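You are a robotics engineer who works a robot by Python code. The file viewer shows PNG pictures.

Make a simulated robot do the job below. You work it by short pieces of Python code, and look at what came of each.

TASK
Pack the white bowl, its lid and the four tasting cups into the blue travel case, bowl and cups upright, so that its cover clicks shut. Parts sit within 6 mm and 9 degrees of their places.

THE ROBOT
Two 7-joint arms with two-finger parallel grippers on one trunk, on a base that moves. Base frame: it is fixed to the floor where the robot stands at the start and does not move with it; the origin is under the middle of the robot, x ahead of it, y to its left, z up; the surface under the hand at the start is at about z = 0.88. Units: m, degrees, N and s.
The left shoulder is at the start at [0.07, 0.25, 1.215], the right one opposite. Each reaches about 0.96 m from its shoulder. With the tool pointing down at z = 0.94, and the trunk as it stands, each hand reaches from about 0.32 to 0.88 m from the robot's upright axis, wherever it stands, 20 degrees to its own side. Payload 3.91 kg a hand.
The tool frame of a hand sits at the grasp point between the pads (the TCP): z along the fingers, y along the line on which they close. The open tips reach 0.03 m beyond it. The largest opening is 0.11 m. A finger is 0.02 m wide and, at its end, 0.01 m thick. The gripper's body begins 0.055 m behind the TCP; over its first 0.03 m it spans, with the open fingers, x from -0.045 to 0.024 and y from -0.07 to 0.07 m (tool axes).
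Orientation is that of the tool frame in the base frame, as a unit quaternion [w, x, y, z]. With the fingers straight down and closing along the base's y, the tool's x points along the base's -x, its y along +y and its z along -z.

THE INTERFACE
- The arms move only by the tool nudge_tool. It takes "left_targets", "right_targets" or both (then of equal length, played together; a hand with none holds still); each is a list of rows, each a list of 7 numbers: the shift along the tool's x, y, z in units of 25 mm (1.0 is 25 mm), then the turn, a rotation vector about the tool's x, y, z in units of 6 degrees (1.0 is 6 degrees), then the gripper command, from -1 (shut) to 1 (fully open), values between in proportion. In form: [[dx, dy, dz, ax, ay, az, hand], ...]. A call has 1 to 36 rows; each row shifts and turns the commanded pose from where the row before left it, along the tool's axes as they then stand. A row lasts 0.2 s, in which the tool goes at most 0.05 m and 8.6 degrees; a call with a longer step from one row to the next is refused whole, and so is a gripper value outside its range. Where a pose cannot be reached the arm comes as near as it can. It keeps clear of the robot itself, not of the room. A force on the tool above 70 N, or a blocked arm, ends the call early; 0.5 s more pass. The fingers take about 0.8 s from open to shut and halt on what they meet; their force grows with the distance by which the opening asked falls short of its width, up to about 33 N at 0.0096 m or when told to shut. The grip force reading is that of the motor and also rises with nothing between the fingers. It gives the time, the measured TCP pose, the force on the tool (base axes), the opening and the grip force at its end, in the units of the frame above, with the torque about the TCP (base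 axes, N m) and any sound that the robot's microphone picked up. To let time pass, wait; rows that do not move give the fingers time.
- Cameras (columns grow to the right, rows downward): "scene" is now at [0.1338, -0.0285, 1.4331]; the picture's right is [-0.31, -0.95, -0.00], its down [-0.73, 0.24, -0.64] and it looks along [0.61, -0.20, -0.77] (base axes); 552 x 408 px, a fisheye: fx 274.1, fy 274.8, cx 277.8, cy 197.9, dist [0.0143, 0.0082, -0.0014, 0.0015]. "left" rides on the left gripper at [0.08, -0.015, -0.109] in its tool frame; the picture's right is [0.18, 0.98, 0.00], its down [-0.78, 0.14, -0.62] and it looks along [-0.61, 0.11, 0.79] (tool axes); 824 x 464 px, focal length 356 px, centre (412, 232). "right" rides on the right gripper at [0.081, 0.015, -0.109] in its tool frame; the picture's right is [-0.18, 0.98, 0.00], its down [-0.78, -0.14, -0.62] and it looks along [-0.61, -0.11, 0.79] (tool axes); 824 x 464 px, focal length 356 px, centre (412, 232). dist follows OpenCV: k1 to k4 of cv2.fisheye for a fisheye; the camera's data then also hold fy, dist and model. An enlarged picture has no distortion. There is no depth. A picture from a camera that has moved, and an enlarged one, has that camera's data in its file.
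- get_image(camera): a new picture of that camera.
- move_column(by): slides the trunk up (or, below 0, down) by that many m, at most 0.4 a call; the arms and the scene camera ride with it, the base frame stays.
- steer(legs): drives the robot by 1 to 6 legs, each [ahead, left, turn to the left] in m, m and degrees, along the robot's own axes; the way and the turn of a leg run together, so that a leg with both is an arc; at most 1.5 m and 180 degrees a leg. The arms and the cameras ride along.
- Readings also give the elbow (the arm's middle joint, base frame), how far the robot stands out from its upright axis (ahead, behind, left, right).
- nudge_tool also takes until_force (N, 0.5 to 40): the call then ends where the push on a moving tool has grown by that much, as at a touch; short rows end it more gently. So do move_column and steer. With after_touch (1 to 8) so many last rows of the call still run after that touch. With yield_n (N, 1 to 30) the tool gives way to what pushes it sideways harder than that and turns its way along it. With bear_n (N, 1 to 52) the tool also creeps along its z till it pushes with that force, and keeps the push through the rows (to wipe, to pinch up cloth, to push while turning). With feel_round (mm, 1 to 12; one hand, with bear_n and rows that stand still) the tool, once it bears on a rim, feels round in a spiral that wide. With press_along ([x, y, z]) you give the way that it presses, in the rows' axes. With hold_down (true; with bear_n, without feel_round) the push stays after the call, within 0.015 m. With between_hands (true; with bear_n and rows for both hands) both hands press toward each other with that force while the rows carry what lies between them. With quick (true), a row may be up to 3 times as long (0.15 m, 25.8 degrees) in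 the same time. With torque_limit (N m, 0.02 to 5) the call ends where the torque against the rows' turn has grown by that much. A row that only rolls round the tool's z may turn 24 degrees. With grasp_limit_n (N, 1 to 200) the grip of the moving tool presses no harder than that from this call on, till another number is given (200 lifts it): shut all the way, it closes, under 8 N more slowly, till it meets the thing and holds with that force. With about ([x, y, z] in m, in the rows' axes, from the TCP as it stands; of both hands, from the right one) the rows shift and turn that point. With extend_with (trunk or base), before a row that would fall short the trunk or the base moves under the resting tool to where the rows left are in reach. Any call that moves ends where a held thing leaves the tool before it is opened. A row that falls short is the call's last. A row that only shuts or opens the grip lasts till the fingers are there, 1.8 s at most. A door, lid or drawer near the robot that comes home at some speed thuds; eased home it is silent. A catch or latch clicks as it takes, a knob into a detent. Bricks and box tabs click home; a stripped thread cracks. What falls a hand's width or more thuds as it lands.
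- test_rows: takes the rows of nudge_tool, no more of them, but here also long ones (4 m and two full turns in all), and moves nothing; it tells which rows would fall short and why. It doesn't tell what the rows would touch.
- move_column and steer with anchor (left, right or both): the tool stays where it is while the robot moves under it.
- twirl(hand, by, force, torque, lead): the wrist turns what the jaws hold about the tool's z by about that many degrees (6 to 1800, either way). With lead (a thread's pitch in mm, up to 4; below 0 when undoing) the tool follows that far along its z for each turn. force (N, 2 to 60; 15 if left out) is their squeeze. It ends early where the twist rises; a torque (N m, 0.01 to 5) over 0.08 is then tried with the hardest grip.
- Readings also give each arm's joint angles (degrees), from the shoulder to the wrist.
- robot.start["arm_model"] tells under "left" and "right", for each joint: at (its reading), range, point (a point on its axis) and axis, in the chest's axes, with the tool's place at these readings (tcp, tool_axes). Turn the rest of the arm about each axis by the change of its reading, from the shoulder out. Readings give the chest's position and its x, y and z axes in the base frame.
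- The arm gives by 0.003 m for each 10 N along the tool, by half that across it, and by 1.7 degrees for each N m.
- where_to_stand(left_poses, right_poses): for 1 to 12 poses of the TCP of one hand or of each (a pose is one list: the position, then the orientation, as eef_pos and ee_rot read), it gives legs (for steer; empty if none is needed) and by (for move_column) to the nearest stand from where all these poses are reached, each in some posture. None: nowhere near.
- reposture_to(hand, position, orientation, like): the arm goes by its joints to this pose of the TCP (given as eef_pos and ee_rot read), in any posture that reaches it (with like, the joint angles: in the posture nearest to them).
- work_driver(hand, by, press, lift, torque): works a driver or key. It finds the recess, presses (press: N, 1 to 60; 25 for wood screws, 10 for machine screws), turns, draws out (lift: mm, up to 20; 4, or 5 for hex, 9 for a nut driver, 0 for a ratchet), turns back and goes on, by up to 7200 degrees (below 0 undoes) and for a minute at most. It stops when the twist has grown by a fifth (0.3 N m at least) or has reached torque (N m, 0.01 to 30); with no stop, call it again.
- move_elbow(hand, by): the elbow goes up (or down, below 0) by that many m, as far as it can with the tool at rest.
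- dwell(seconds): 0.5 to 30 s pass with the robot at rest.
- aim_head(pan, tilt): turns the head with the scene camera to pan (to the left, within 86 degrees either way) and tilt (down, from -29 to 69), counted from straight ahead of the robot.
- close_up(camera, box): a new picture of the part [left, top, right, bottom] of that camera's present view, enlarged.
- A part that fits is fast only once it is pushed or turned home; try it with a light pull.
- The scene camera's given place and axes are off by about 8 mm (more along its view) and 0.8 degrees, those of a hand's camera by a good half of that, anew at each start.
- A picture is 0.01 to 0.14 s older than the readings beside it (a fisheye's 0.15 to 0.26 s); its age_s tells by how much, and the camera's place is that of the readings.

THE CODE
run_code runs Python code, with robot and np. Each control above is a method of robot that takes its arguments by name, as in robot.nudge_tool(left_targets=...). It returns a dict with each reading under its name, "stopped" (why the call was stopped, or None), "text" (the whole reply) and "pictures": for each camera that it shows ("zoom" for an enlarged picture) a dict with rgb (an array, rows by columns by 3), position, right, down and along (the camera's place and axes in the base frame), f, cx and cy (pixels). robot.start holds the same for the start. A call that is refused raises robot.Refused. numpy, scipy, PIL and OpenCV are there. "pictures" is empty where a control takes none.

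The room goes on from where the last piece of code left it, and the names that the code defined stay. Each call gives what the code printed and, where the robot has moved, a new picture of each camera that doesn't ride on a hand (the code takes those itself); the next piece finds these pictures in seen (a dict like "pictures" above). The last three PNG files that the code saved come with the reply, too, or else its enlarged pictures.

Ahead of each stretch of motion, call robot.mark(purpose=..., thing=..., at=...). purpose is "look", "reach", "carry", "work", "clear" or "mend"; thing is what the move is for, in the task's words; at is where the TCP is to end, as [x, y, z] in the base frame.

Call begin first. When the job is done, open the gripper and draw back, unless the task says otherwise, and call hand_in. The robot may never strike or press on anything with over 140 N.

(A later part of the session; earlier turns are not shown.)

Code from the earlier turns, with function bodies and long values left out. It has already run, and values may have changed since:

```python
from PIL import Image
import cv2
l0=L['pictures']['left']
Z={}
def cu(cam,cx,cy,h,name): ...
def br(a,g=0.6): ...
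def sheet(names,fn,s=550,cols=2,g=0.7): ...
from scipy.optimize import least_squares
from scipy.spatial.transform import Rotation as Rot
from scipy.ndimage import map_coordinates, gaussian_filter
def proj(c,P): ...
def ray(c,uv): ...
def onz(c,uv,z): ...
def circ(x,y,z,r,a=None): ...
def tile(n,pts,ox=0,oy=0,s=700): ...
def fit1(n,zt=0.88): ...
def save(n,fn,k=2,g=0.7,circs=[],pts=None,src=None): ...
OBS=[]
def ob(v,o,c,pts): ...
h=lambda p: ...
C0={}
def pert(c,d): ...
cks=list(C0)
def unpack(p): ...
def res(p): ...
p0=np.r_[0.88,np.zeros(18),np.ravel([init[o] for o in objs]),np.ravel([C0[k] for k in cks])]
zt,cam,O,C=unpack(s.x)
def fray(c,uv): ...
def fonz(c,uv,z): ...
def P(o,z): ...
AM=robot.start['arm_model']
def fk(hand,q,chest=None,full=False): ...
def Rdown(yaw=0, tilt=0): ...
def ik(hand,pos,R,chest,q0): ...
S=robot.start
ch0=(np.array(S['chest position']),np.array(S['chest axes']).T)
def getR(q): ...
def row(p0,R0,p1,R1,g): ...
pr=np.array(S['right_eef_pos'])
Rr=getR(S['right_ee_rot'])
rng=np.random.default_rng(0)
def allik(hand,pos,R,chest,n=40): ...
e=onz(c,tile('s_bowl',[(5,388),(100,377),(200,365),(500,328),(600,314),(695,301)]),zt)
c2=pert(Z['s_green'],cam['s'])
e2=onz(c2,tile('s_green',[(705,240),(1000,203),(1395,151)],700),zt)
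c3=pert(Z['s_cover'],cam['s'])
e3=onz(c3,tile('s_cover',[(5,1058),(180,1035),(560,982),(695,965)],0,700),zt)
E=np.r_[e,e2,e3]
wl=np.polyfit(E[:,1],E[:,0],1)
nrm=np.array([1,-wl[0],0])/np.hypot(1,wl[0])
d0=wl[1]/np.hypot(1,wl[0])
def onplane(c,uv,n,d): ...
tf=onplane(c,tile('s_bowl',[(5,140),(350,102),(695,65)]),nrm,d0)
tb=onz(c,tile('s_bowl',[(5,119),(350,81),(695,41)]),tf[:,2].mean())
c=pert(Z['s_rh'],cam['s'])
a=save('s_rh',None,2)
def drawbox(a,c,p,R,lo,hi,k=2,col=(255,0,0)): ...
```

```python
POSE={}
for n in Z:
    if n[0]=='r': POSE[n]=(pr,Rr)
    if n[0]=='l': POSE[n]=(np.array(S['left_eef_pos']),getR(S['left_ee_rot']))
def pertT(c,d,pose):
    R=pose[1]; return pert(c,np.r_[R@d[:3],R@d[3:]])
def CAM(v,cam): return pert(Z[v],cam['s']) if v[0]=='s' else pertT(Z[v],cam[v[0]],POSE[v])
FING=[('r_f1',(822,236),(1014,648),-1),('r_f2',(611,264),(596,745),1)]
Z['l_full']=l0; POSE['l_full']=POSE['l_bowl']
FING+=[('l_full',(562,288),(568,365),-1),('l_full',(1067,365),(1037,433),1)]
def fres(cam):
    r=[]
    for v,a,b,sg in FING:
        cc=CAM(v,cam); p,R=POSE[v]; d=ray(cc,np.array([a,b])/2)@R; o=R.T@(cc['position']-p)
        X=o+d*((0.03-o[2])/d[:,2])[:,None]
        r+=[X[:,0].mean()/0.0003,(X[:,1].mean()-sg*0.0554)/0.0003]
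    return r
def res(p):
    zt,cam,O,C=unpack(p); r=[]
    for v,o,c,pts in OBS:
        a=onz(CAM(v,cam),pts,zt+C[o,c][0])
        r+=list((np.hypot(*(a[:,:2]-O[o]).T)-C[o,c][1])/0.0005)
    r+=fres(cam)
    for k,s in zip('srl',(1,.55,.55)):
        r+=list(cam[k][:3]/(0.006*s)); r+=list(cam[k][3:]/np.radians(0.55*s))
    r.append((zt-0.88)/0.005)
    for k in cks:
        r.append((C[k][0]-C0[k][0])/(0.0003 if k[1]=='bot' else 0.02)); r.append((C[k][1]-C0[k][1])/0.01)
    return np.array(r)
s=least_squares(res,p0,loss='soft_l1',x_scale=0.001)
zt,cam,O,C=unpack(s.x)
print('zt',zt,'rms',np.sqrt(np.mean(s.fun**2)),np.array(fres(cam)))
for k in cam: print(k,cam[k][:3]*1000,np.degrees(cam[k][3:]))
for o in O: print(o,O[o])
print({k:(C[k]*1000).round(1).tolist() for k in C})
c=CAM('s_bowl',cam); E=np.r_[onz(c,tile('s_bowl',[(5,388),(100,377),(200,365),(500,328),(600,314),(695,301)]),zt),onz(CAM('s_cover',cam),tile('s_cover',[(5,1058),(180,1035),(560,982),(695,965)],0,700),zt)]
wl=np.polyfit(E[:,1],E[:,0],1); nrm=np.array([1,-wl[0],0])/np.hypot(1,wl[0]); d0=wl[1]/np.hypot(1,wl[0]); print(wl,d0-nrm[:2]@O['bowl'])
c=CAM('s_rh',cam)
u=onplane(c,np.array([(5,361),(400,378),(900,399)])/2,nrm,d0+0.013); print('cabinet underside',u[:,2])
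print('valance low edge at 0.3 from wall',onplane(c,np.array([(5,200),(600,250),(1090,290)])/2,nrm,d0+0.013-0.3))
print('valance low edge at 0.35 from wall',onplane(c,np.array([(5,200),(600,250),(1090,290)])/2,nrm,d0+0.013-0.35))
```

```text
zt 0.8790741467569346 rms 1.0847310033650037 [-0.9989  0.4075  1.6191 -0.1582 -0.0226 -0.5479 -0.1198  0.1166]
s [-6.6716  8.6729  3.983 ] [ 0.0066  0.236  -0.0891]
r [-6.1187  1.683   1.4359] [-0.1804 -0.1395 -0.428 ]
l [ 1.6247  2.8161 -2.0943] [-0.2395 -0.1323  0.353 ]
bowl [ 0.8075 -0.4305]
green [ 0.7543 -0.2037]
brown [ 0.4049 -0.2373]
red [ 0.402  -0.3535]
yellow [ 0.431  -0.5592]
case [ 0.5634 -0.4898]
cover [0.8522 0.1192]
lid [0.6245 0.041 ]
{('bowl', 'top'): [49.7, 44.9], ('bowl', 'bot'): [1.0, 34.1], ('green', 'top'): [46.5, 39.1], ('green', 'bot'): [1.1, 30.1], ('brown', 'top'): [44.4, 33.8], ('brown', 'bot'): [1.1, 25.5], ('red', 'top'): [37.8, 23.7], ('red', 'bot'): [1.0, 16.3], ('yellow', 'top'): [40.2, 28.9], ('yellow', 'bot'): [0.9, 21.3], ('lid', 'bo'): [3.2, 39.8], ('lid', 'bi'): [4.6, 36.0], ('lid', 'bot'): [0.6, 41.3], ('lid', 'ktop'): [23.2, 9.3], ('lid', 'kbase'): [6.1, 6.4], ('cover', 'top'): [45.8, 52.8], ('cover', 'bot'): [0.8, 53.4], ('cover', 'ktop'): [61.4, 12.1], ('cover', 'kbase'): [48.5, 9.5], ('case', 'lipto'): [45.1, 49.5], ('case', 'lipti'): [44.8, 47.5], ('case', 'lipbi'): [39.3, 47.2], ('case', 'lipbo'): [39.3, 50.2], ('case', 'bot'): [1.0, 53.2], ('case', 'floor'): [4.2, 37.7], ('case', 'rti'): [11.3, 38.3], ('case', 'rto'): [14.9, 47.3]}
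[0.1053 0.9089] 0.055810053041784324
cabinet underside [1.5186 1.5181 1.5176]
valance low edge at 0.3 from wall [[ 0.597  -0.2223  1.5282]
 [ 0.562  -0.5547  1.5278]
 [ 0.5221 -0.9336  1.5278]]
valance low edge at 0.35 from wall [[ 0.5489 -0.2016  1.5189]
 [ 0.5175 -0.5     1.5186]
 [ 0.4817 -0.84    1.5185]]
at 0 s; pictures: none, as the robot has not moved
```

```python
def elbow_family(hand,pos,R,chest,q0,j3s):
    rg=np.array(AM[hand]['range']); out=[]; q=np.array(q0,float)
    for j3 in j3s:
        def f(x):
            qq=np.insert(x,2,j3); p,a=fk(hand,qq,chest); return np.r_[(p-pos)*1000,Rot.from_matrix(a@R.T).as_rotvec()*300]
        s=least_squares(f,np.delete(q,2)); q=np.insert(s.x,2,j3); out.append((q.copy(),np.linalg.norm(s.fun)))
    return out
for nm,pos,yaw in (('hover',[.75,-.425,1.04],-18),('grasp',[.8075,-.4305,.953],-18),('case',[.5634,-.49,.956],-18)):
    print(nm)
    for q,e in elbow_family('right',np.array(pos),Rdown(yaw),ch0,[85,25,-70,40,-100,85,-165],[-60,-75,-90,-105,-120,-135]):
        print(q.round(0),round(e,1),fk('right',q,ch0,True)[2][3].round(2))
q1=elbow_family('right',np.array([.75,-.425,1.04]),Rdown(-18),ch0,[85,25,-70,40,-100,85,-165],[-60,-75,-90])[-1][0]
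qs=np.array(AM['right']['at'])
for t in np.linspace(0,1,11):
    p,a,pts=fk('right',qs+(q1-qs)*t,ch0,True); print(round(t,1),p.round(3),a[:,2].round(2),pts[3].round(2),pts[5].round(2))
```

```text
hover
[  78.   38.  -60.   55. -111.  102. -150.] 0.0 [ 0.39 -0.48  1.16]
[  84.   40.  -75.   55. -100.   97. -148.] 0.0 [ 0.39 -0.49  1.19]
[  91.   41.  -90.   55.  -90.   91. -148.] 0.0 [ 0.39 -0.5   1.22]
[  98.   40. -105.   55.  -79.   86. -148.] 0.0 [ 0.39 -0.49  1.25]
[ 104.   38. -120.   55.  -68.   80. -150.] 0.0 [ 0.39 -0.48  1.29]
[ 110.   34. -135.   55.  -56.   75. -153.] 0.0 [ 0.39 -0.46  1.32]
grasp
[  79.   23.  -60.   23. -117.   90. -165.] 0.0 [ 0.44 -0.39  1.15]
[  81.   24.  -75.   23. -104.   87. -164.] 0.0 [ 0.44 -0.4   1.17]
[  84.   25.  -90.   23.  -90.   84. -164.] 0.0 [ 0.44 -0.4   1.18]
[  87.   24. -105.   23.  -76.   82. -164.] 0.0 [ 0.44 -0.4   1.19]
[  90.   23. -120.   23.  -62.   79. -165.] 0.0 [ 0.44 -0.39  1.21]
[  92.   22. -135.   23.  -48.   76. -167.] 0.0 [ 0.45 -0.38  1.22]
case
[  59.   68.  -60.   94. -101.   92. -139.] 0.0 [ 0.21 -0.62  1.14]
[  70.   70.  -75.   94.  -97.   87. -138.] 0.0 [ 0.22 -0.62  1.17]
[  82.   71.  -90.   94.  -93.   83. -138.] 0.0 [ 0.22 -0.62  1.19]
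[  94.   70. -105.   94.  -90.   78. -138.] 0.0 [ 0.22 -0.62  1.22]
[ 105.   68. -120.   94.  -86.   74. -138.] 0.0 [ 0.23 -0.62  1.25]
[ 116.   65. -135.   94.  -80.   68. -139.] 0.0 [ 0.24 -0.61  1.28]
0.0 [ 0.386 -0.426  1.171] [ 0. -0. -1.] [ 0.08 -0.63  1.33] [ 0.39 -0.43  1.36]
0.1 [ 0.411 -0.465  1.156] [ 0.04  0.12 -0.99] [ 0.08 -0.65  1.28] [ 0.4  -0.49  1.34]
0.2 [ 0.439 -0.494  1.129] [ 0.06  0.22 -0.97] [ 0.08 -0.65  1.24] [ 0.43 -0.54  1.31]
0.3 [ 0.47  -0.511  1.095] [ 0.07  0.31 -0.95] [ 0.1  -0.65  1.2 ] [ 0.46 -0.57  1.28]
0.4 [ 0.506 -0.514  1.059] [ 0.06  0.37 -0.93] [ 0.14 -0.64  1.16] [ 0.49 -0.58  1.24]
0.5 [ 0.546 -0.504  1.027] [ 0.04  0.4  -0.92] [ 0.18 -0.63  1.14] [ 0.54 -0.58  1.2 ]
0.6 [ 0.587 -0.485  1.002] [ 0.01  0.4  -0.92] [ 0.22 -0.61  1.13] [ 0.59 -0.56  1.18]
0.7 [ 0.629 -0.463  0.987] [-0.02  0.36 -0.93] [ 0.27 -0.59  1.13] [ 0.63 -0.53  1.16]
0.8 [ 0.671 -0.443  0.987] [-0.04  0.28 -0.96] [ 0.31 -0.56  1.15] [ 0.68 -0.5   1.17]
0.9 [ 0.712 -0.429  1.003] [-0.03  0.16 -0.99] [ 0.35 -0.53  1.18] [ 0.72 -0.46  1.19]
1.0 [ 0.75  -0.425  1.04 ] [-0. -0. -1.] [ 0.39 -0.5   1.22] [ 0.75 -0.42  1.23]
at 0 s; pictures: none, as the robot has not moved
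```

```python
def quat(R):
    q=Rot.from_matrix(R).as_quat(); return [float(q[3]),float(q[0]),float(q[1]),float(q[2])]
def show(r):
    global last
    last=r
    print({k:r.get(k) for k in ('stopped','clock','right_eef_pos','right_ee_rot','right_contact_force','right_moment','right_opening','right_gripper_force','right_joint angles','robot x, y, heading','chest position')})
    ex=[l for l in r['text'].split('\n') if not any(l.startswith(k) for k in ('clock','left_','right_','trunk','robot x','stands','chest','head'))]
    if ex: print(ex)
    return r
def cur():
    return np.array(last['right_eef_pos']),getR(last['right_ee_rot'])
def snap(name,box=None):
    if box is None: Z[name]=robot.get_image(camera='right')['pictures']['right']
    else: Z[name]=robot.close_up(camera='right',box=[int(v) for v in box])['pictures']['zoom']
    POSE[name]=cur(); return Z[name]
robot.mark(purpose='reach',thing='white bowl',at=[0.8075,-0.4305,0.953])
r=show(robot.reposture_to(hand='right',position=[0.75,-0.425,1.05],orientation=quat(Rdown(-18)),like=[88,40,-85,55,-92,93,-148]))
snap('r1'); 
save('r1','a.png',2,src=CAM('r1',cam),circs=[(*O['bowl'],zt+C['bowl','top'][0],C['bowl','top'][1]),(*O['green'],zt+C['green','top'][0],C['green','top'][1])]);
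```

```text
{'stopped': None, 'clock': 4.5, 'right_eef_pos': [0.7502, -0.4249, 1.0481], 'right_ee_rot': [-0.002, 0.156, 0.988, 0.003], 'right_contact_force': [0.3, 0.3, -0.1], 'right_moment': [-0.01, -0.04, 0.01], 'right_opening': 0.1102, 'right_gripper_force': 0.1, 'right_joint angles': [88.5, 41.4, -82.3, 56.5, -94.5, 94.8, -147.1], 'robot x, y, heading': [0.0016, -0.0009, -0.2], 'chest position': [0.0045, -0.0018, 1.2185]}
at 4 s; pictures: scene, a.png
```

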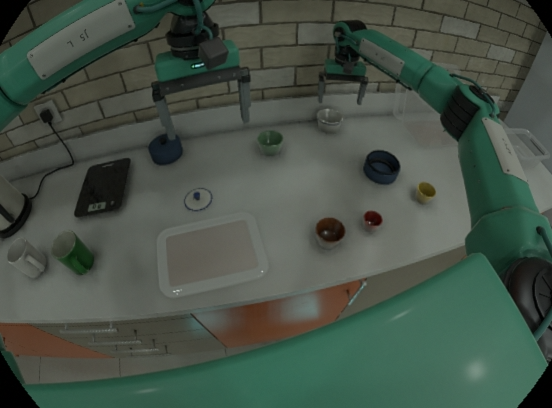

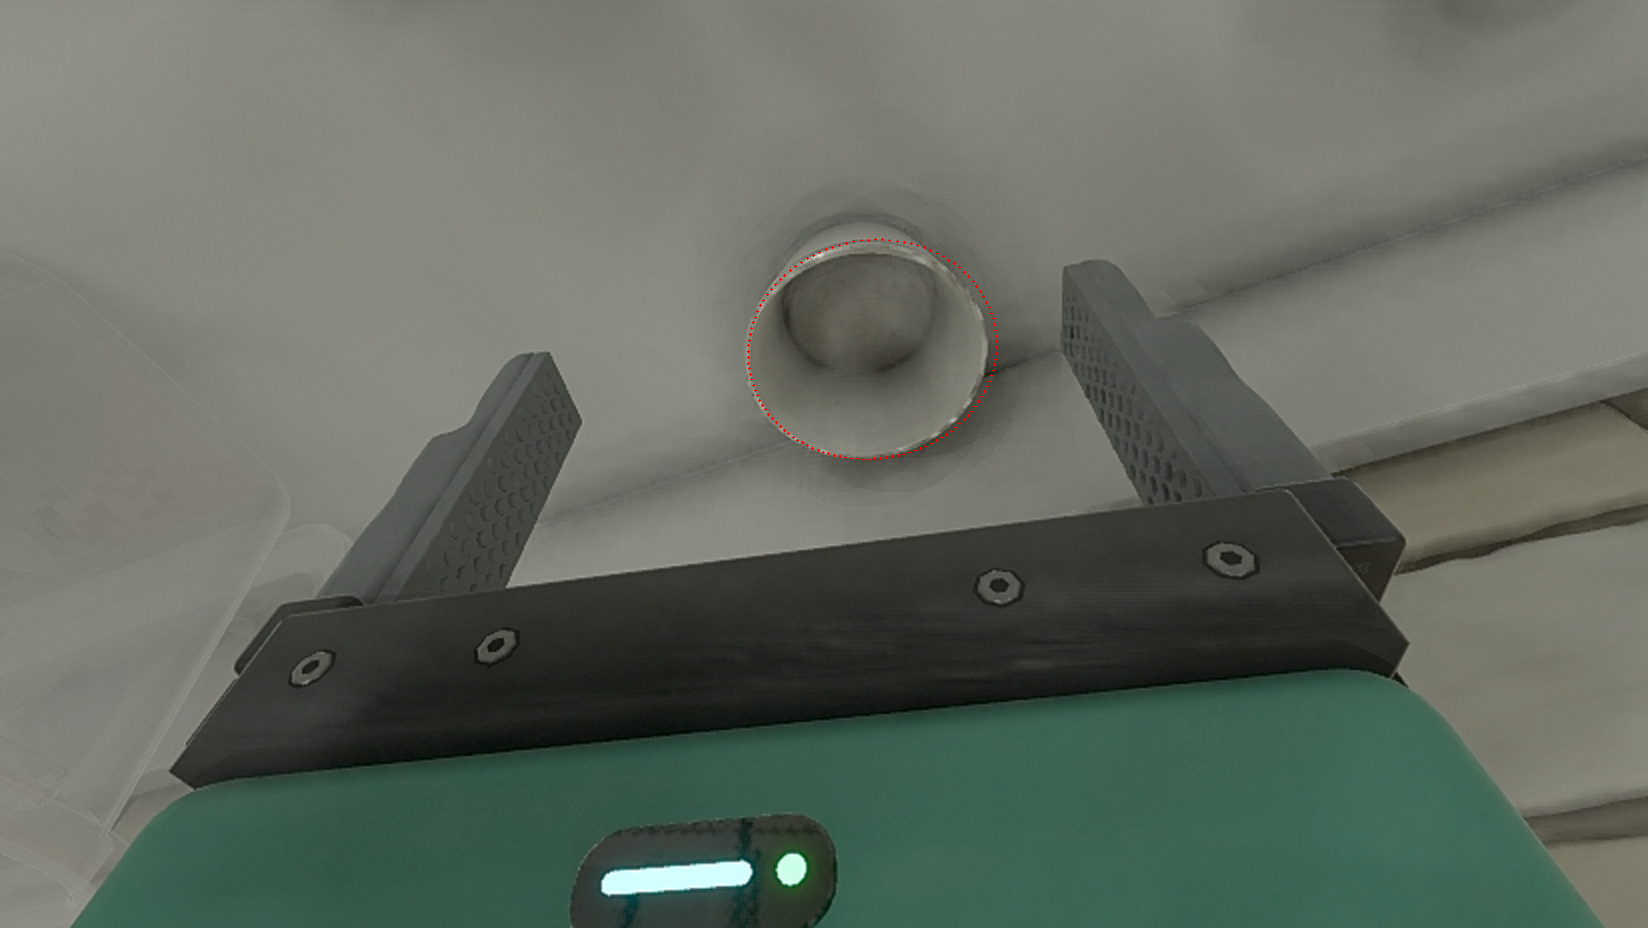

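```python
snap('r1_bowl',(435-80,172-75,435+80,172+75))
save('r1_bowl','a.png',2,g=0.8);
```

```text
at 4 s; pictures: a.png
```

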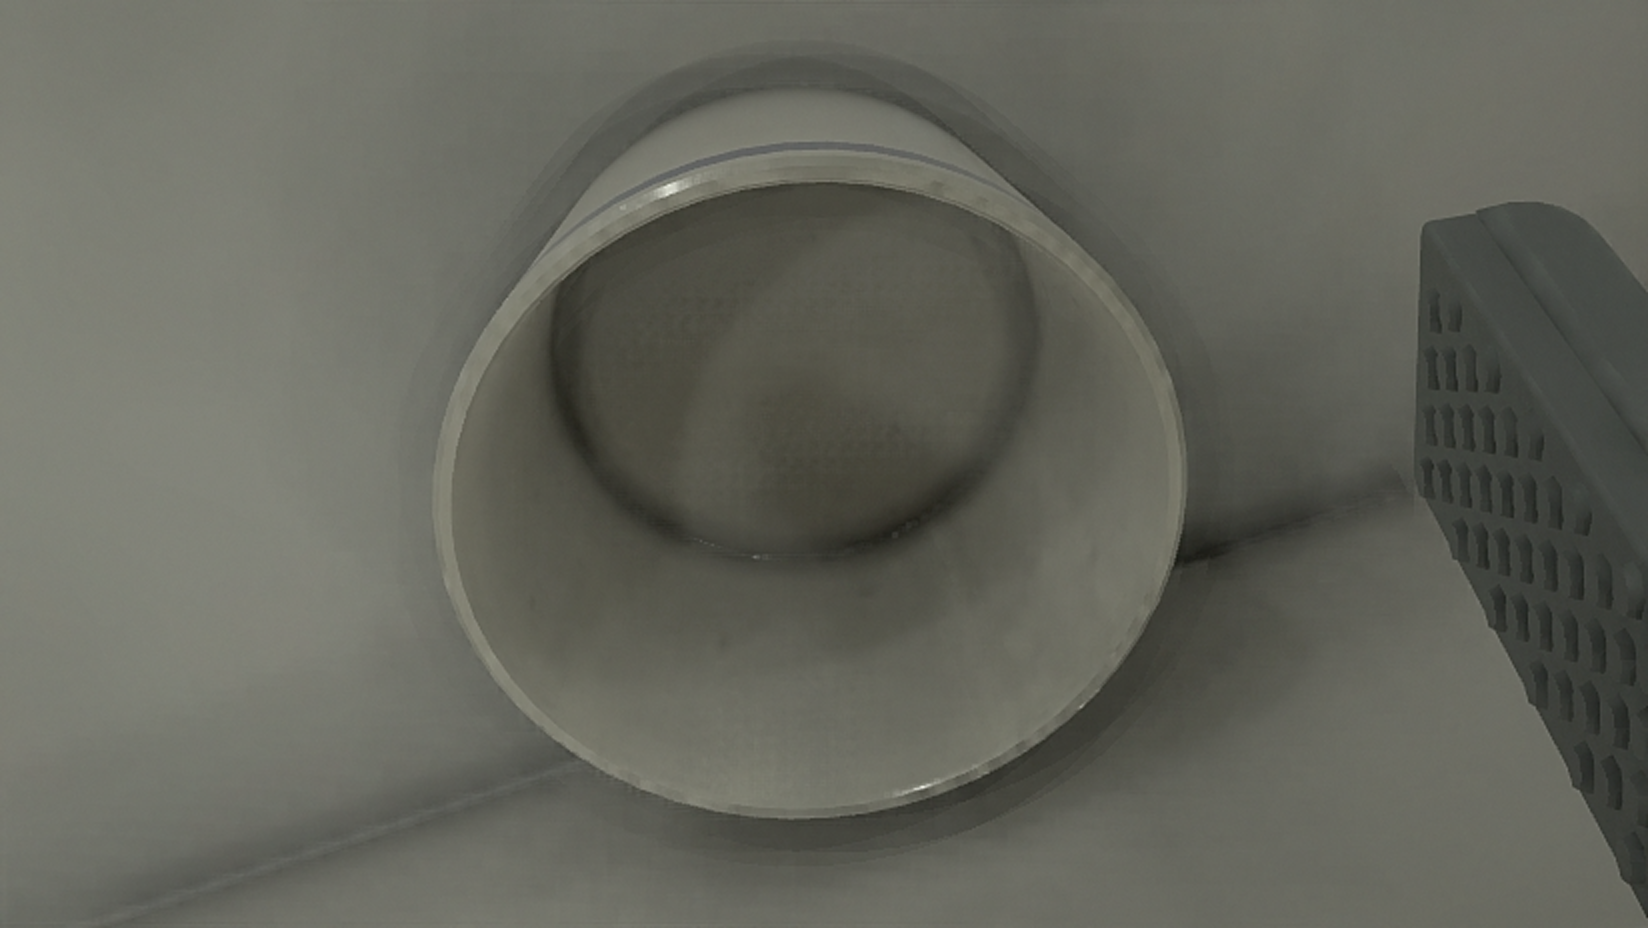

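```python
ob('r1_bowl','bowl','top',h([(433,500),(462,368),(1050,222),(1160,353),(1187,470),(1150,620),(1030,750),(800,819),(600,776),(470,645)]))
ob('r1_bowl','bowl','bot',h([(640,142),(720,100),(800,87),(880,100),(950,133)]))
x=s.x
def BA():
    global x,zt,cam,O,C
    s=least_squares(res,x,loss='soft_l1',x_scale=0.001); x=s.x
    zt,cam,O,C=unpack(s.x)
    print('zt',zt,'rms',np.sqrt(np.mean(s.fun**2)),np.array(fres(cam)))
    for k in cam: print(k,cam[k][:3]*1000,np.degrees(cam[k][3:]))
    print({o:O[o].round(4).tolist() for o in O})
    print({k:(C[k]*1000).round(1).tolist() for k in C})
BA()
def fitc(v,pts,z=None,r=None,cm=None):
    c=CAM(v,cam) if cm is None else cm
    def f(p):
        zz=z if z is not None else p[2]; rr=r if r is not None else p[2]
        a=onz(c,pts,zz); return np.hypot(a[:,0]-p[0],a[:,1]-p[1])-rr
    z0=z if z is not None else 0.93
    a=onz(c,pts,z0).mean(0)
    s=least_squares(f,[a[0],a[1],0.03 if z is not None else z0]); return s.x,np.std(s.fun)
print(fitc('r1_bowl',OBS[-2][3],z=zt+C['bowl','top'][0]))
w=onz(CAM('r1_bowl',cam),h([(110,920),(400,822),(560,770),(1200,555),(1350,510)]),zt); print(w, w@nrm-nrm[:2]@O['bowl'])
w=onplane(CAM('r1',cam),h([(1345,470),(1640,392)]),nrm,(w@nrm).mean()+0.013);print(w)
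```

```text
zt 0.8793255407596012 rms 1.0999494522366038 [-0.0809 -0.14    1.2762  0.9097  0.2789 -0.1684 -1.0229 -0.5483]
s [-5.2668 10.4848  3.8111] [-0.0659  0.2731 -0.3427]
r [-6.0432  2.1167  0.6878] [-0.1739 -0.0268 -0.2278]
l [ 1.447   3.4189 -1.7043] [-0.144  -0.1623  0.5951]
{'bowl': [0.807, -0.4329], 'green': [0.7539, -0.2051], 'brown': [0.4048, -0.2372], 'red': [0.4015, -0.3534], 'yellow': [0.4297, -0.5594], 'case': [0.562, -0.4903], 'cover': [0.8525, 0.117], 'lid': [0.6249, 0.0398]}
{('bowl', 'top'): [49.1, 44.6], ('bowl', 'bot'): [0.8, 34.6], ('green', 'top'): [46.5, 39.1], ('green', 'bot'): [1.1, 30.0], ('brown', 'top'): [44.5, 33.8], ('brown', 'bot'): [1.1, 25.4], ('red', 'top'): [37.9, 23.7], ('red', 'bot'): [1.0, 16.2], ('yellow', 'top'): [40.3, 28.9], ('yellow', 'bot'): [1.0, 21.3], ('lid', 'bo'): [3.5, 39.7], ('lid', 'bi'): [4.9, 35.9], ('lid', 'bot'): [0.6, 41.1], ('lid', 'ktop'): [23.4, 9.2], ('lid', 'kbase'): [6.4, 6.4], ('cover', 'top'): [45.6, 52.7], ('cover', 'bot'): [0.8, 53.3], ('cover', 'ktop'): [61.2, 12.1], ('cover', 'kbase'): [48.4, 9.4], ('case', 'lipto'): [45.4, 49.5], ('case', 'lipti'): [44.9, 47.3], ('case', 'lipbi'): [39.5, 47.2], ('case', 'lipbo'): [39.4, 50.1], ('case', 'bot'): [1.1, 52.9], ('case', 'floor'): [4.5, 37.7], ('case', 'rti'): [11.6, 38.3], ('case', 'rto'): [15.2, 47.3]}
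(array([ 0.8071, -0.4331,  0.0444]), np.float64(0.0002049720352000226))
[[ 0.846  -0.5767  0.8793]
 [ 0.8515 -0.524   0.8793]
 [ 0.8547 -0.4965  0.8793]
 [ 0.8652 -0.3953  0.8793]
 [ 0.8684 -0.3738  0.8793]] [0.0538 0.0537 0.054  0.054  0.0548]
[[ 0.888  -0.3044  0.9788]
 [ 0.8963 -0.2259  0.9798]]
at 4 s; pictures: none, as the robot has not moved
```

```python
from scipy.spatial.transform import Slerp
def smooth_path(pts,rad=0.04):
    pts=[np.array(p,float) for p in pts]; out=[pts[0]]
    for i in range(1,len(pts)-1):
        a,b,c=pts[i-1],pts[i],pts[i+1]
        la,lc=np.linalg.norm(b-a),np.linalg.norm(c-b)
        ra=min(rad,la*(0.9 if i==1 else 0.5)); rc=min(rad,lc*(0.9 if i==len(pts)-2 else 0.5))
        u=b+(a-b)*ra/la; v=b+(c-b)*rc/lc
        for t in np.linspace(0,1,12): out.append((1-t)**2*u+2*t*(1-t)*b+t*t*v)
    out.append(pts[-1]); return np.array(out)
def plan(wps,R1,g0,g1=None,vmax=0.04,rad=0.04,start=None,rs=(0,1),gs=(0,1),nmin=2):
    p0,R0=cur() if start is None else start
    P=smooth_path([p0]+list(wps),rad); sl=np.r_[0,np.cumsum(np.linalg.norm(np.diff(P,axis=0),axis=1))]
    L=sl[-1]; ang=np.degrees(Rot.from_matrix(R0.T@R1).magnitude())
    if g1 is None: g1=g0
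    n=nmin
    while True:
        k=np.arange(n); v=np.minimum(1,np.minimum((k+1)/2.5,(n-k)/3.5)); f=np.cumsum(v)/v.sum()
        fr=np.clip((np.r_[0,f]-rs[0])/(rs[1]-rs[0]),0,1)
        if L*v.max()/v.sum()<=vmax and ang*np.diff(fr).max()<=8.0: break
        n+=1
    sp=Slerp([0,1],Rot.from_matrix([R0,R1])); rows=[]; pp,Rp=p0,R0
    for t in f:
        p=np.array([np.interp(t*L,sl,P[:,j]) for j in range(3)])
        R=sp(float(np.clip((t-rs[0])/(rs[1]-rs[0]),0,1))).as_matrix()
        g=g0+(g1-g0)*float(np.clip((t-gs[0])/(gs[1]-gs[0]),0,1))
        rows.append([float(v) for v in row(pp,Rp,p,R,g)]); pp,Rp=p,R
    return rows
def G(w): return float(np.clip(w/0.055-1,-1,1))
B=np.array([0.8071,-0.4331])
rows=plan([[*B,1.01],[*B,0.9535]],Rdown(-16),1,vmax=0.03,rad=0.03)
t=robot.test_rows(right_targets=rows); print(len(rows),t['text'])
if 'every row' in t['text']:
    r=show(robot.nudge_tool(right_targets=rows))
    snap('r2'); save('r2','a.png',2,src=CAM('r2',cam),circs=[(*O['bowl'],zt+C['bowl','top'][0],C['bowl','top'][1])]);
```

```text
7 every row is in reach
{'stopped': None, 'clock': 6.8, 'right_eef_pos': [0.8077, -0.434, 0.9566], 'right_ee_rot': [0.002, 0.141, 0.99, -0.003], 'right_contact_force': [0.4, 0.2, 0.1], 'right_moment': [-0.01, 0.0, 0.02], 'right_opening': 0.1102, 'right_gripper_force': 0.0, 'right_joint angles': [83.2, 27.1, -83.5, 27.6, -96.1, 85.8, -163.5], 'robot x, y, heading': [0.0016, -0.0009, -0.2], 'chest position': [0.0048, -0.0015, 1.2185]}
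["right joints allow a turn about the tool's z of: [330.0, 0.0]"]
at 7 s; pictures: scene, a.png
```

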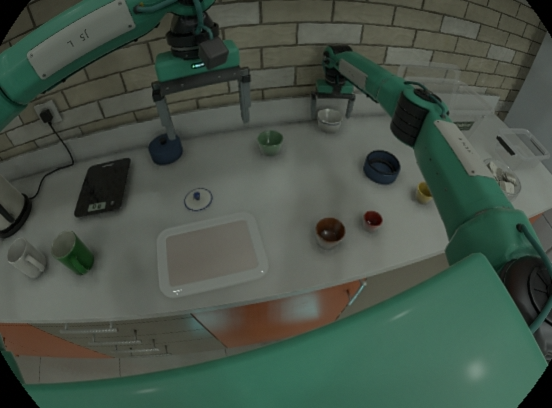

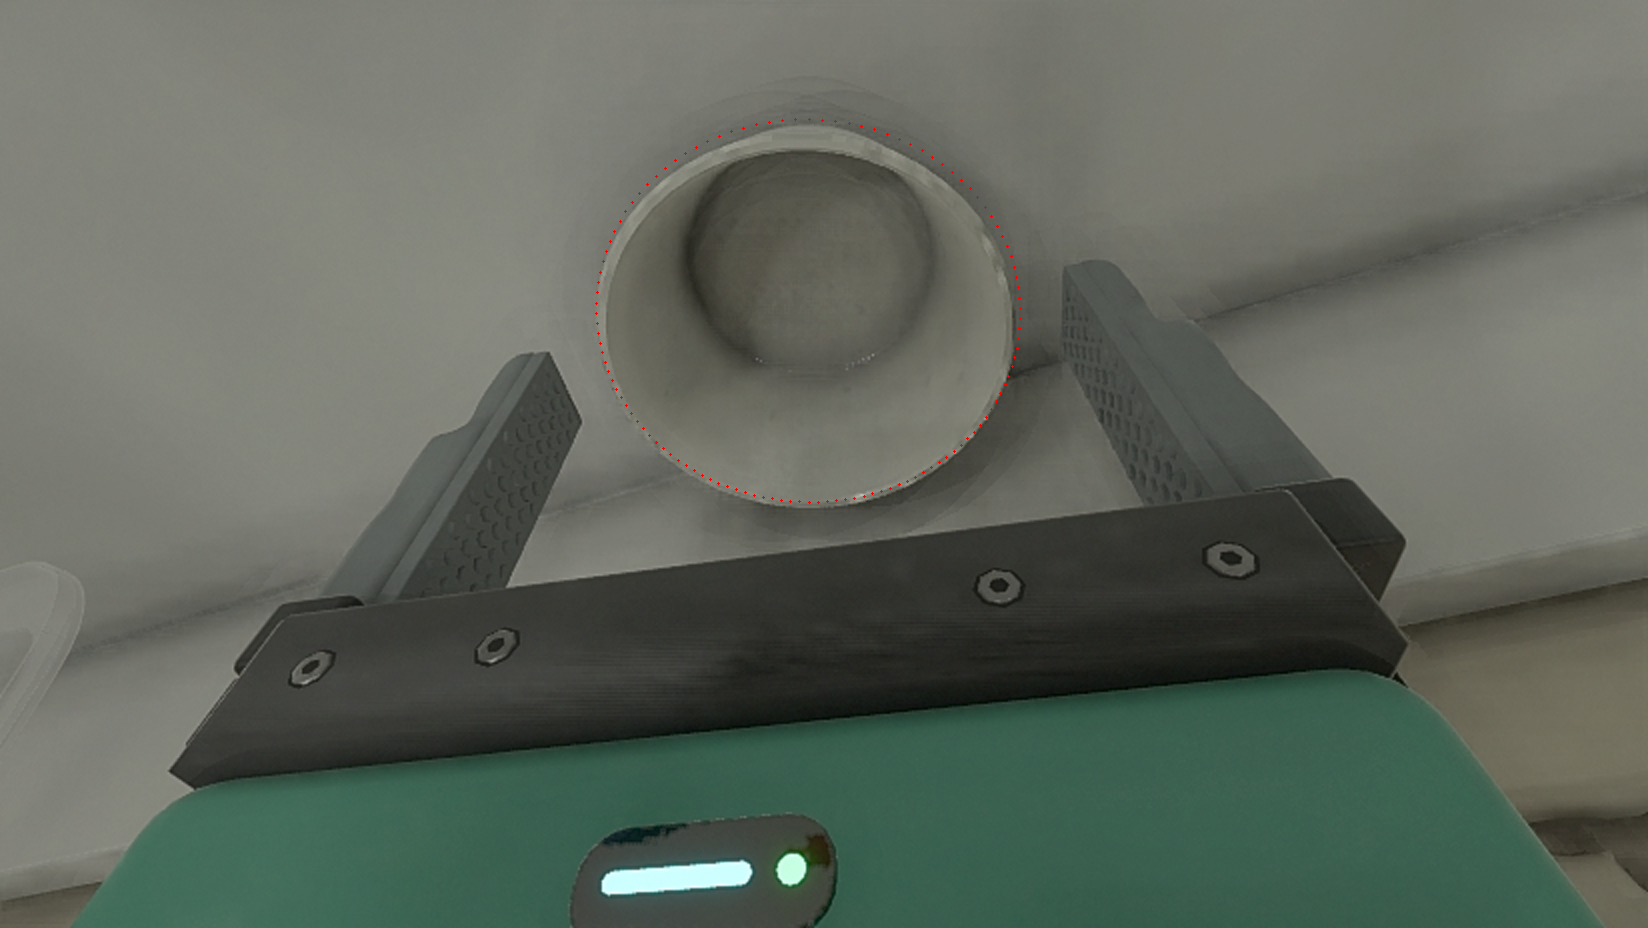

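```python
def apply(rows,st):
    p,R=st
    for r in rows:
        p=p+R@(np.array(r[:3])*0.025); R=R@Rot.from_rotvec(np.radians(np.array(r[3:6])*6)).as_matrix()
    return p,R
cmd=apply(rows,(np.array([0.75,-0.425,1.05]),Rdown(-18))); print(cmd[0],quat(cmd[1]))
def snapedge(v,pts,ctr,w=4,sg=1.0):
    a=gaussian_filter(Z[v]['rgb'].astype(float),(sg,sg,0)); out=[]
    t=np.arange(-w,w+.01,.25)
    for p,n in zip(pts,ctr):
        tn=np.array([-n[1],n[0]]); prof=0
        for o in (-2,-1,0,1,2):
            q=p+np.outer(t,n)+o*tn
            prof=prof+np.stack([map_coordinates(a[...,k],[q[:,1]-.5,q[:,0]-.5],order=1,mode='nearest') for k in range(3)],1)/5
        g=np.linalg.norm(np.gradient(prof,axis=0),axis=1); i=g.argmax()
        out.append([*(p+t[i]*n),g[i]*4 if 0<i<len(t)-1 else 0])
    return np.array(out)
def edges(v,x,y,z,r,arcs,w=4,thr=1.5,step=5):
    # arcs in degrees, 0 = side nearest the camera
    c=CAM(v,cam); a0=np.arctan2(c['position'][1]-y,c['position'][0]-x)
    A=a0+np.radians(np.concatenate([np.arange(a,b+.1,step) for a,b in arcs]))
    u=proj(c,circ(x,y,z,r,A)); t=proj(c,circ(x,y,z,r,A+.01))-proj(c,circ(x,y,z,r,A-.01)); t/=np.linalg.norm(t,axis=1)[:,None]
    H,W=Z[v]['rgb'].shape[:2]; ok=(u[:,0]>6)&(u[:,0]<W-6)&(u[:,1]>6)&(u[:,1]<H-6)
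    e=snapedge(v,u[ok],np.stack([t[:,1],-t[:,0]],1)[ok],w); return e[e[:,2]>thr,:2]
snap('r2_bowl',(405-130,158-112,405+130,158+112))
zb=zt+C['bowl','top'][0]
f=np.array([0.808,-0.433,0.0442])
for w in (6,3):
    e=edges('r2_bowl',f[0],f[1],zb,f[2],[(50,310)],w=w); f,sd=fitc('r2_bowl',e,z=zb); print(f,sd,len(e))
save('r2_bowl','a.png',2,g=.8,pts=e);
```

```text
[ 0.8072 -0.4339  0.9556] [0.0019468583295558668, 0.13964528401485604, 0.9901950318287059, -0.003033700183393048]
[ 0.809  -0.4339  0.0442] 0.0006004185248739652 43
[ 0.8091 -0.4342  0.0443] 0.00011291396023130138 42
at 7 s; pictures: a.png
```

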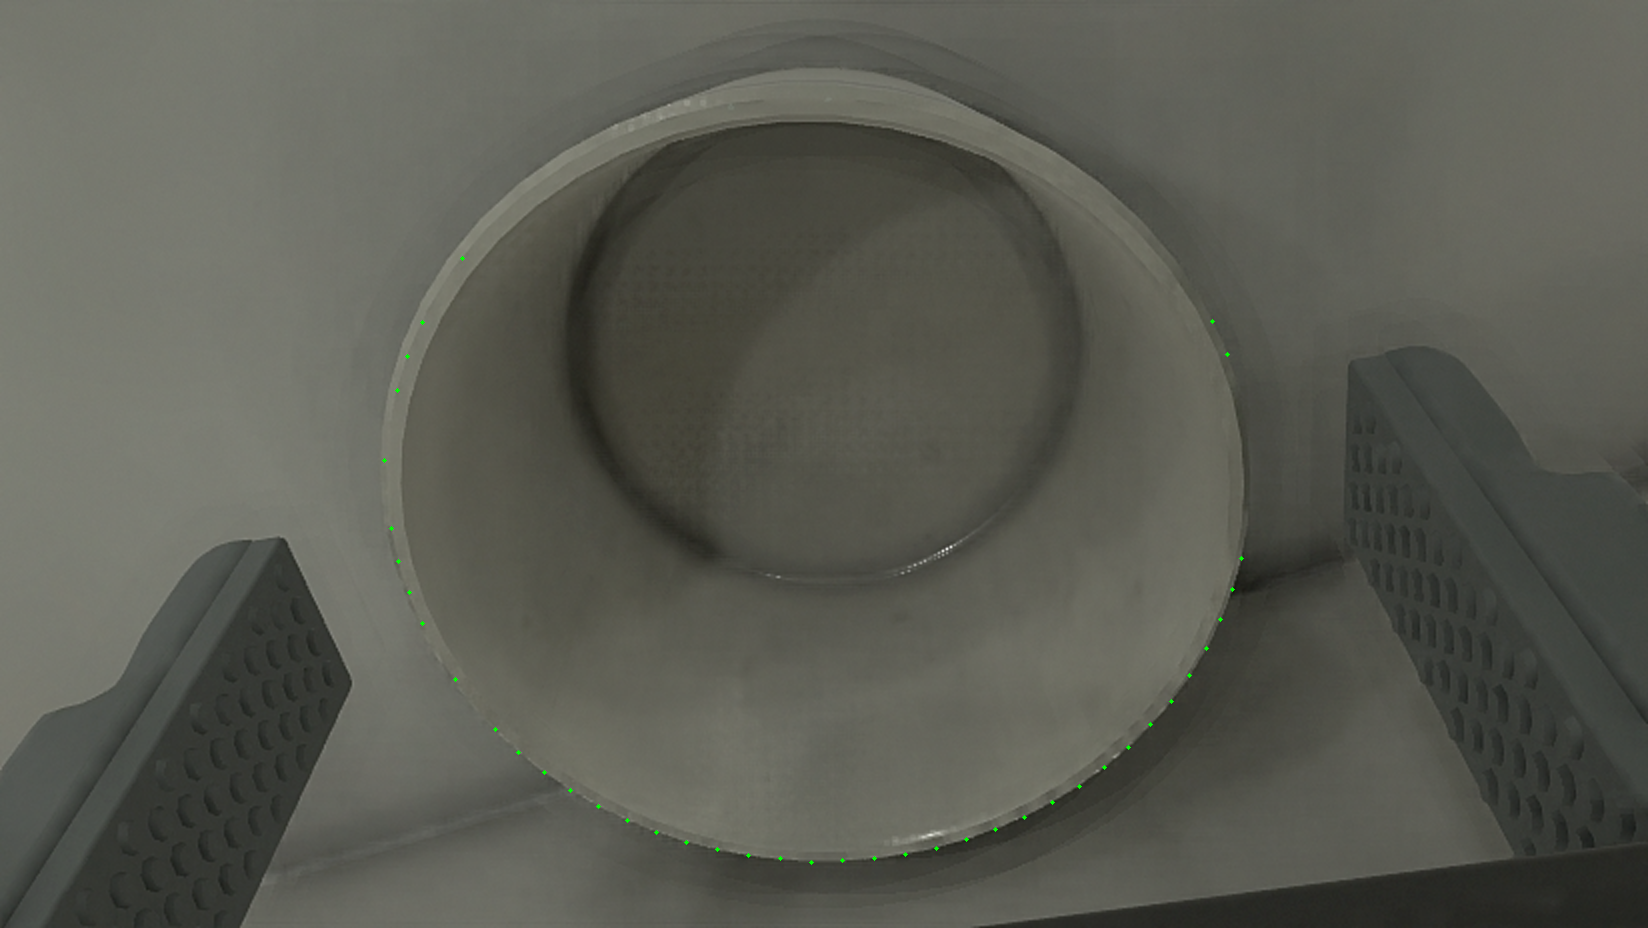

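```python
ob('r2_bowl','bowl','top',h([(383,460),(399,350),(470,232),(560,160),(1030,143),(1150,235),(1215,325),(1248,470),(1232,590),(1150,724),(995,829),(812,861),(628,820),(495,729),(409,592)]))
BA()
zb=zt+C['bowl','top'][0]
print(zb,fitc('r2_bowl',OBS[-1][3],z=zb),fitc('r1_bowl',OBS[-3][3],z=zb))
```

```text
zt 0.8801972094606125 rms 1.1434851079947044 [-0.151   0.141   1.7864  2.0659  0.0777 -0.4599 -0.8367 -0.5887]
s [-5.5831  9.5035  3.9353] [-0.0625  0.2161 -0.2697]
r [-5.3278  2.666   0.6918] [-0.0566 -0.2245 -0.2535]
l [ 1.7083  3.4421 -1.6982] [-0.0982 -0.2486  0.5614]
{'bowl': [0.8081, -0.4334], 'green': [0.7542, -0.2052], 'brown': [0.4051, -0.2377], 'red': [0.4018, -0.3536], 'yellow': [0.4303, -0.5594], 'case': [0.5627, -0.4904], 'cover': [0.8525, 0.1169], 'lid': [0.6251, 0.0395]}
{('bowl', 'top'): [48.7, 44.6], ('bowl', 'bot'): [1.0, 35.4], ('green', 'top'): [46.4, 39.1], ('green', 'bot'): [1.1, 30.0], ('brown', 'top'): [44.3, 33.8], ('brown', 'bot'): [1.1, 25.4], ('red', 'top'): [37.9, 23.7], ('red', 'bot'): [1.0, 16.2], ('yellow', 'top'): [40.3, 28.9], ('yellow', 'bot'): [1.0, 21.2], ('lid', 'bo'): [3.0, 39.7], ('lid', 'bi'): [4.4, 35.9], ('lid', 'bot'): [0.5, 41.2], ('lid', 'ktop'): [23.0, 9.2], ('lid', 'kbase'): [5.9, 6.3], ('cover', 'top'): [45.7, 52.6], ('cover', 'bot'): [0.8, 53.3], ('cover', 'ktop'): [61.3, 12.0], ('cover', 'kbase'): [48.4, 9.5], ('case', 'lipto'): [45.3, 49.6], ('case', 'lipti'): [44.8, 47.3], ('case', 'lipbi'): [39.4, 47.2], ('case', 'lipbo'): [39.3, 50.1], ('case', 'bot'): [1.0, 53.0], ('case', 'floor'): [4.4, 37.7], ('case', 'rti'): [11.5, 38.3], ('case', 'rto'): [15.2, 47.2]}
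0.9288727355000769 (array([ 0.8086, -0.4339,  0.0444]), np.float64(0.00017419088785866068)) (array([ 0.8073, -0.433 ,  0.0445]), np.float64(0.00021390407728739467))
at 7 s; pictures: none, as the robot has not moved
```

```python
def go(rows,**kw):
    global cmd
    r=robot.nudge_tool(right_targets=rows,**kw); cmd=apply(rows,cmd); show(r)
    print('cmd',cmd[0],'meas-cmd mm',(cur()[0]-cmd[0])*1000,np.degrees(Rot.from_matrix(cur()[1]@cmd[1].T).as_rotvec()).round(2))
    return r
def rowto(p,R,g,st=None):
    st=cmd if st is None else st
    return [float(v) for v in row(st[0],st[1],np.array(p),R,g)]
rows=[rowto([0.8081,-0.4338,0.952],Rdown(-16),G(0.1)),[0,0,0,0,0,0,-1]]
r=go(rows,grasp_limit_n=15)
snap('r3'); save('r3','a.png',2);
```

```text
{'stopped': None, 'clock': 8.5, 'right_eef_pos': [0.8094, -0.4349, 0.9533], 'right_ee_rot': [-0.002, 0.14, 0.99, 0.0], 'right_contact_force': [-1.6, -0.4, 2.0], 'right_moment': [-0.02, -0.02, 0.01], 'right_opening': 0.088, 'right_gripper_force': 12.4, 'right_joint angles': [83.1, 25.8, -83.4, 24.8, -95.8, 85.8, -165.1], 'robot x, y, heading': [0.0016, -0.0009, -0.2], 'chest position': [0.0045, -0.0013, 1.2186]}
["right joints allow a turn about the tool's z of: [330.0, 0.0]"]
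cmd [ 0.8081 -0.4338  0.952 ] meas-cmd mm [ 1.3 -1.1  1.3] [ 0.03  0.23 -0.1 ]
at 9 s; pictures: scene, a.png
```

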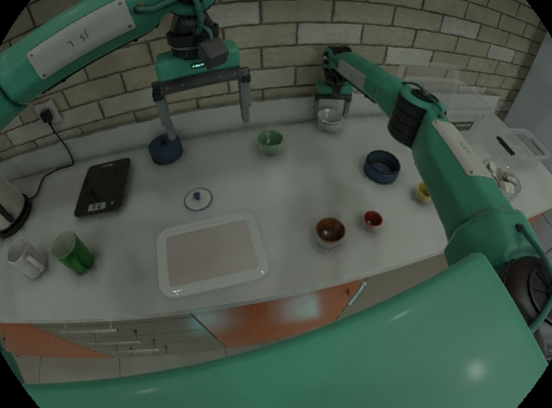

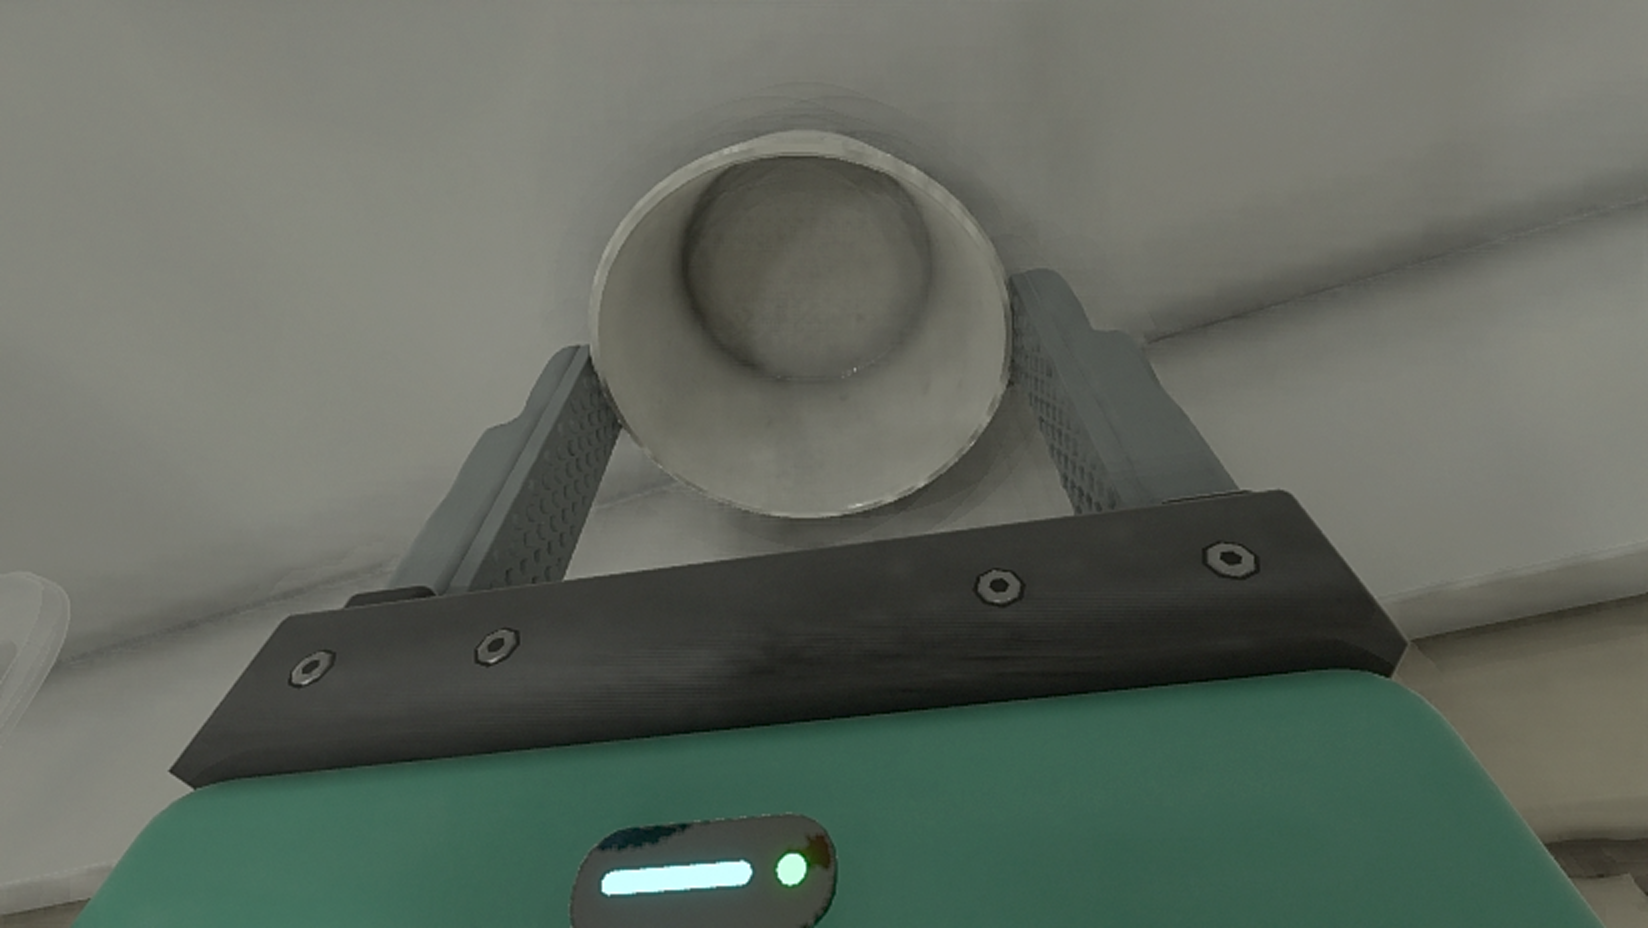

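```python
K=np.array(O['case'])
robot.mark(purpose='carry',thing='white bowl',at=[float(K[0]),float(K[1]),0.958])
rows=plan([[0.803,-0.434,1.025],[K[0]+0.01,K[1],1.035],[*K,1.015]],Rdown(-18),-1,vmax=0.035,rad=0.05,start=cmd)
t=robot.test_rows(right_targets=rows); print(len(rows),t['text'])
r=go(rows)
snap('r4'); save('r4','a.png',2,src=CAM('r4',cam),circs=[(*O['case'],zt+C['case','lipto'][0],C['case','lipto'][1])]);
```

```text
11 every row is in reach
{'stopped': None, 'clock': 11.8, 'right_eef_pos': [0.5617, -0.4909, 1.0147], 'right_ee_rot': [-0.002, 0.158, 0.988, 0.001], 'right_contact_force': [0.6, 0.1, -1.3], 'right_moment': [0.0, 0.0, 0.0], 'right_opening': 0.088, 'right_gripper_force': 12.6, 'right_joint angles': [81.3, 71.7, -80.5, 96.4, -92.5, 91.5, -137.5], 'robot x, y, heading': [0.0016, -0.0009, -0.2], 'chest position': [0.0039, -0.0013, 1.2183]}
["right joints allow a turn about the tool's z of: [310.0, -30.0]"]
cmd [ 0.5627 -0.4904  1.015 ] meas-cmd mm [-0.9797 -0.4588 -0.3   ] [ 0.15  0.21 -0.17]
at 12 s; pictures: scene, a.png
```

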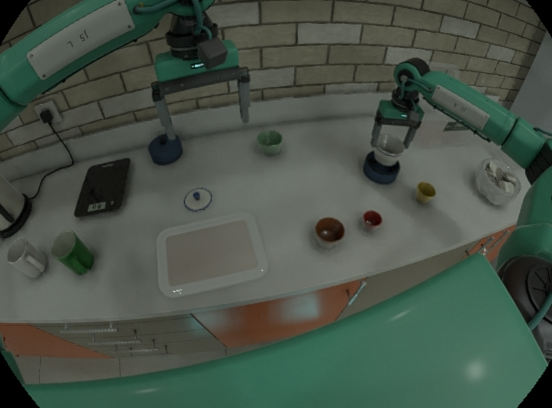

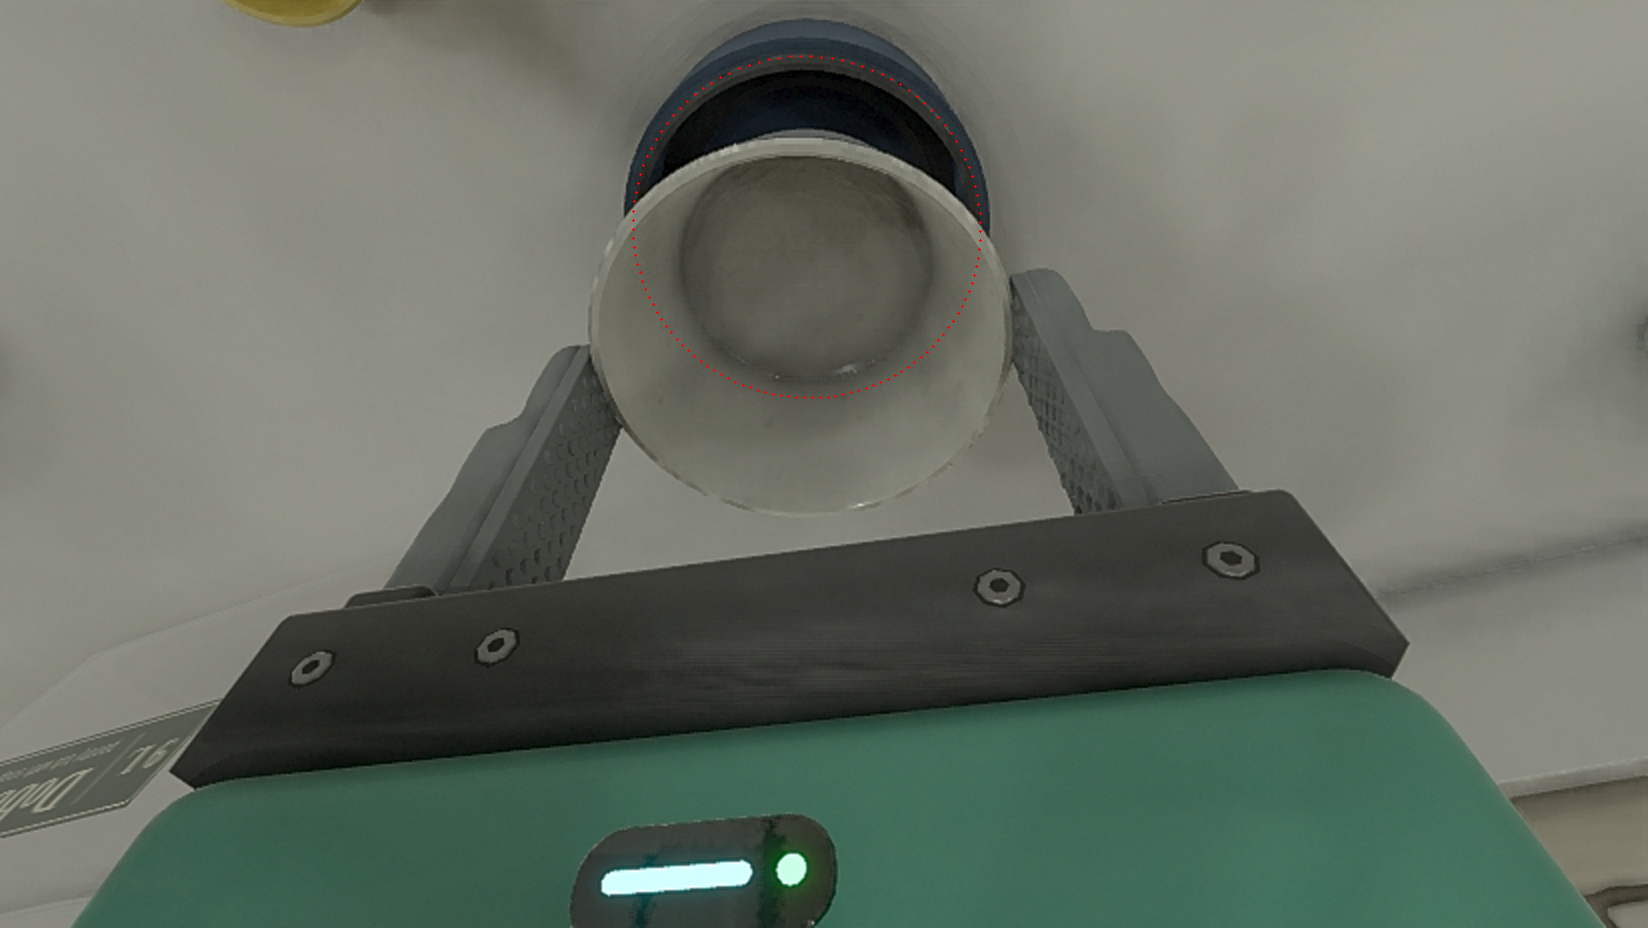

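```python
snap('r4_c',(403-130,0,403+130,265))
save('r4_c','a.png',2,g=.55);
```

```text
at 12 s; pictures: a.png
```

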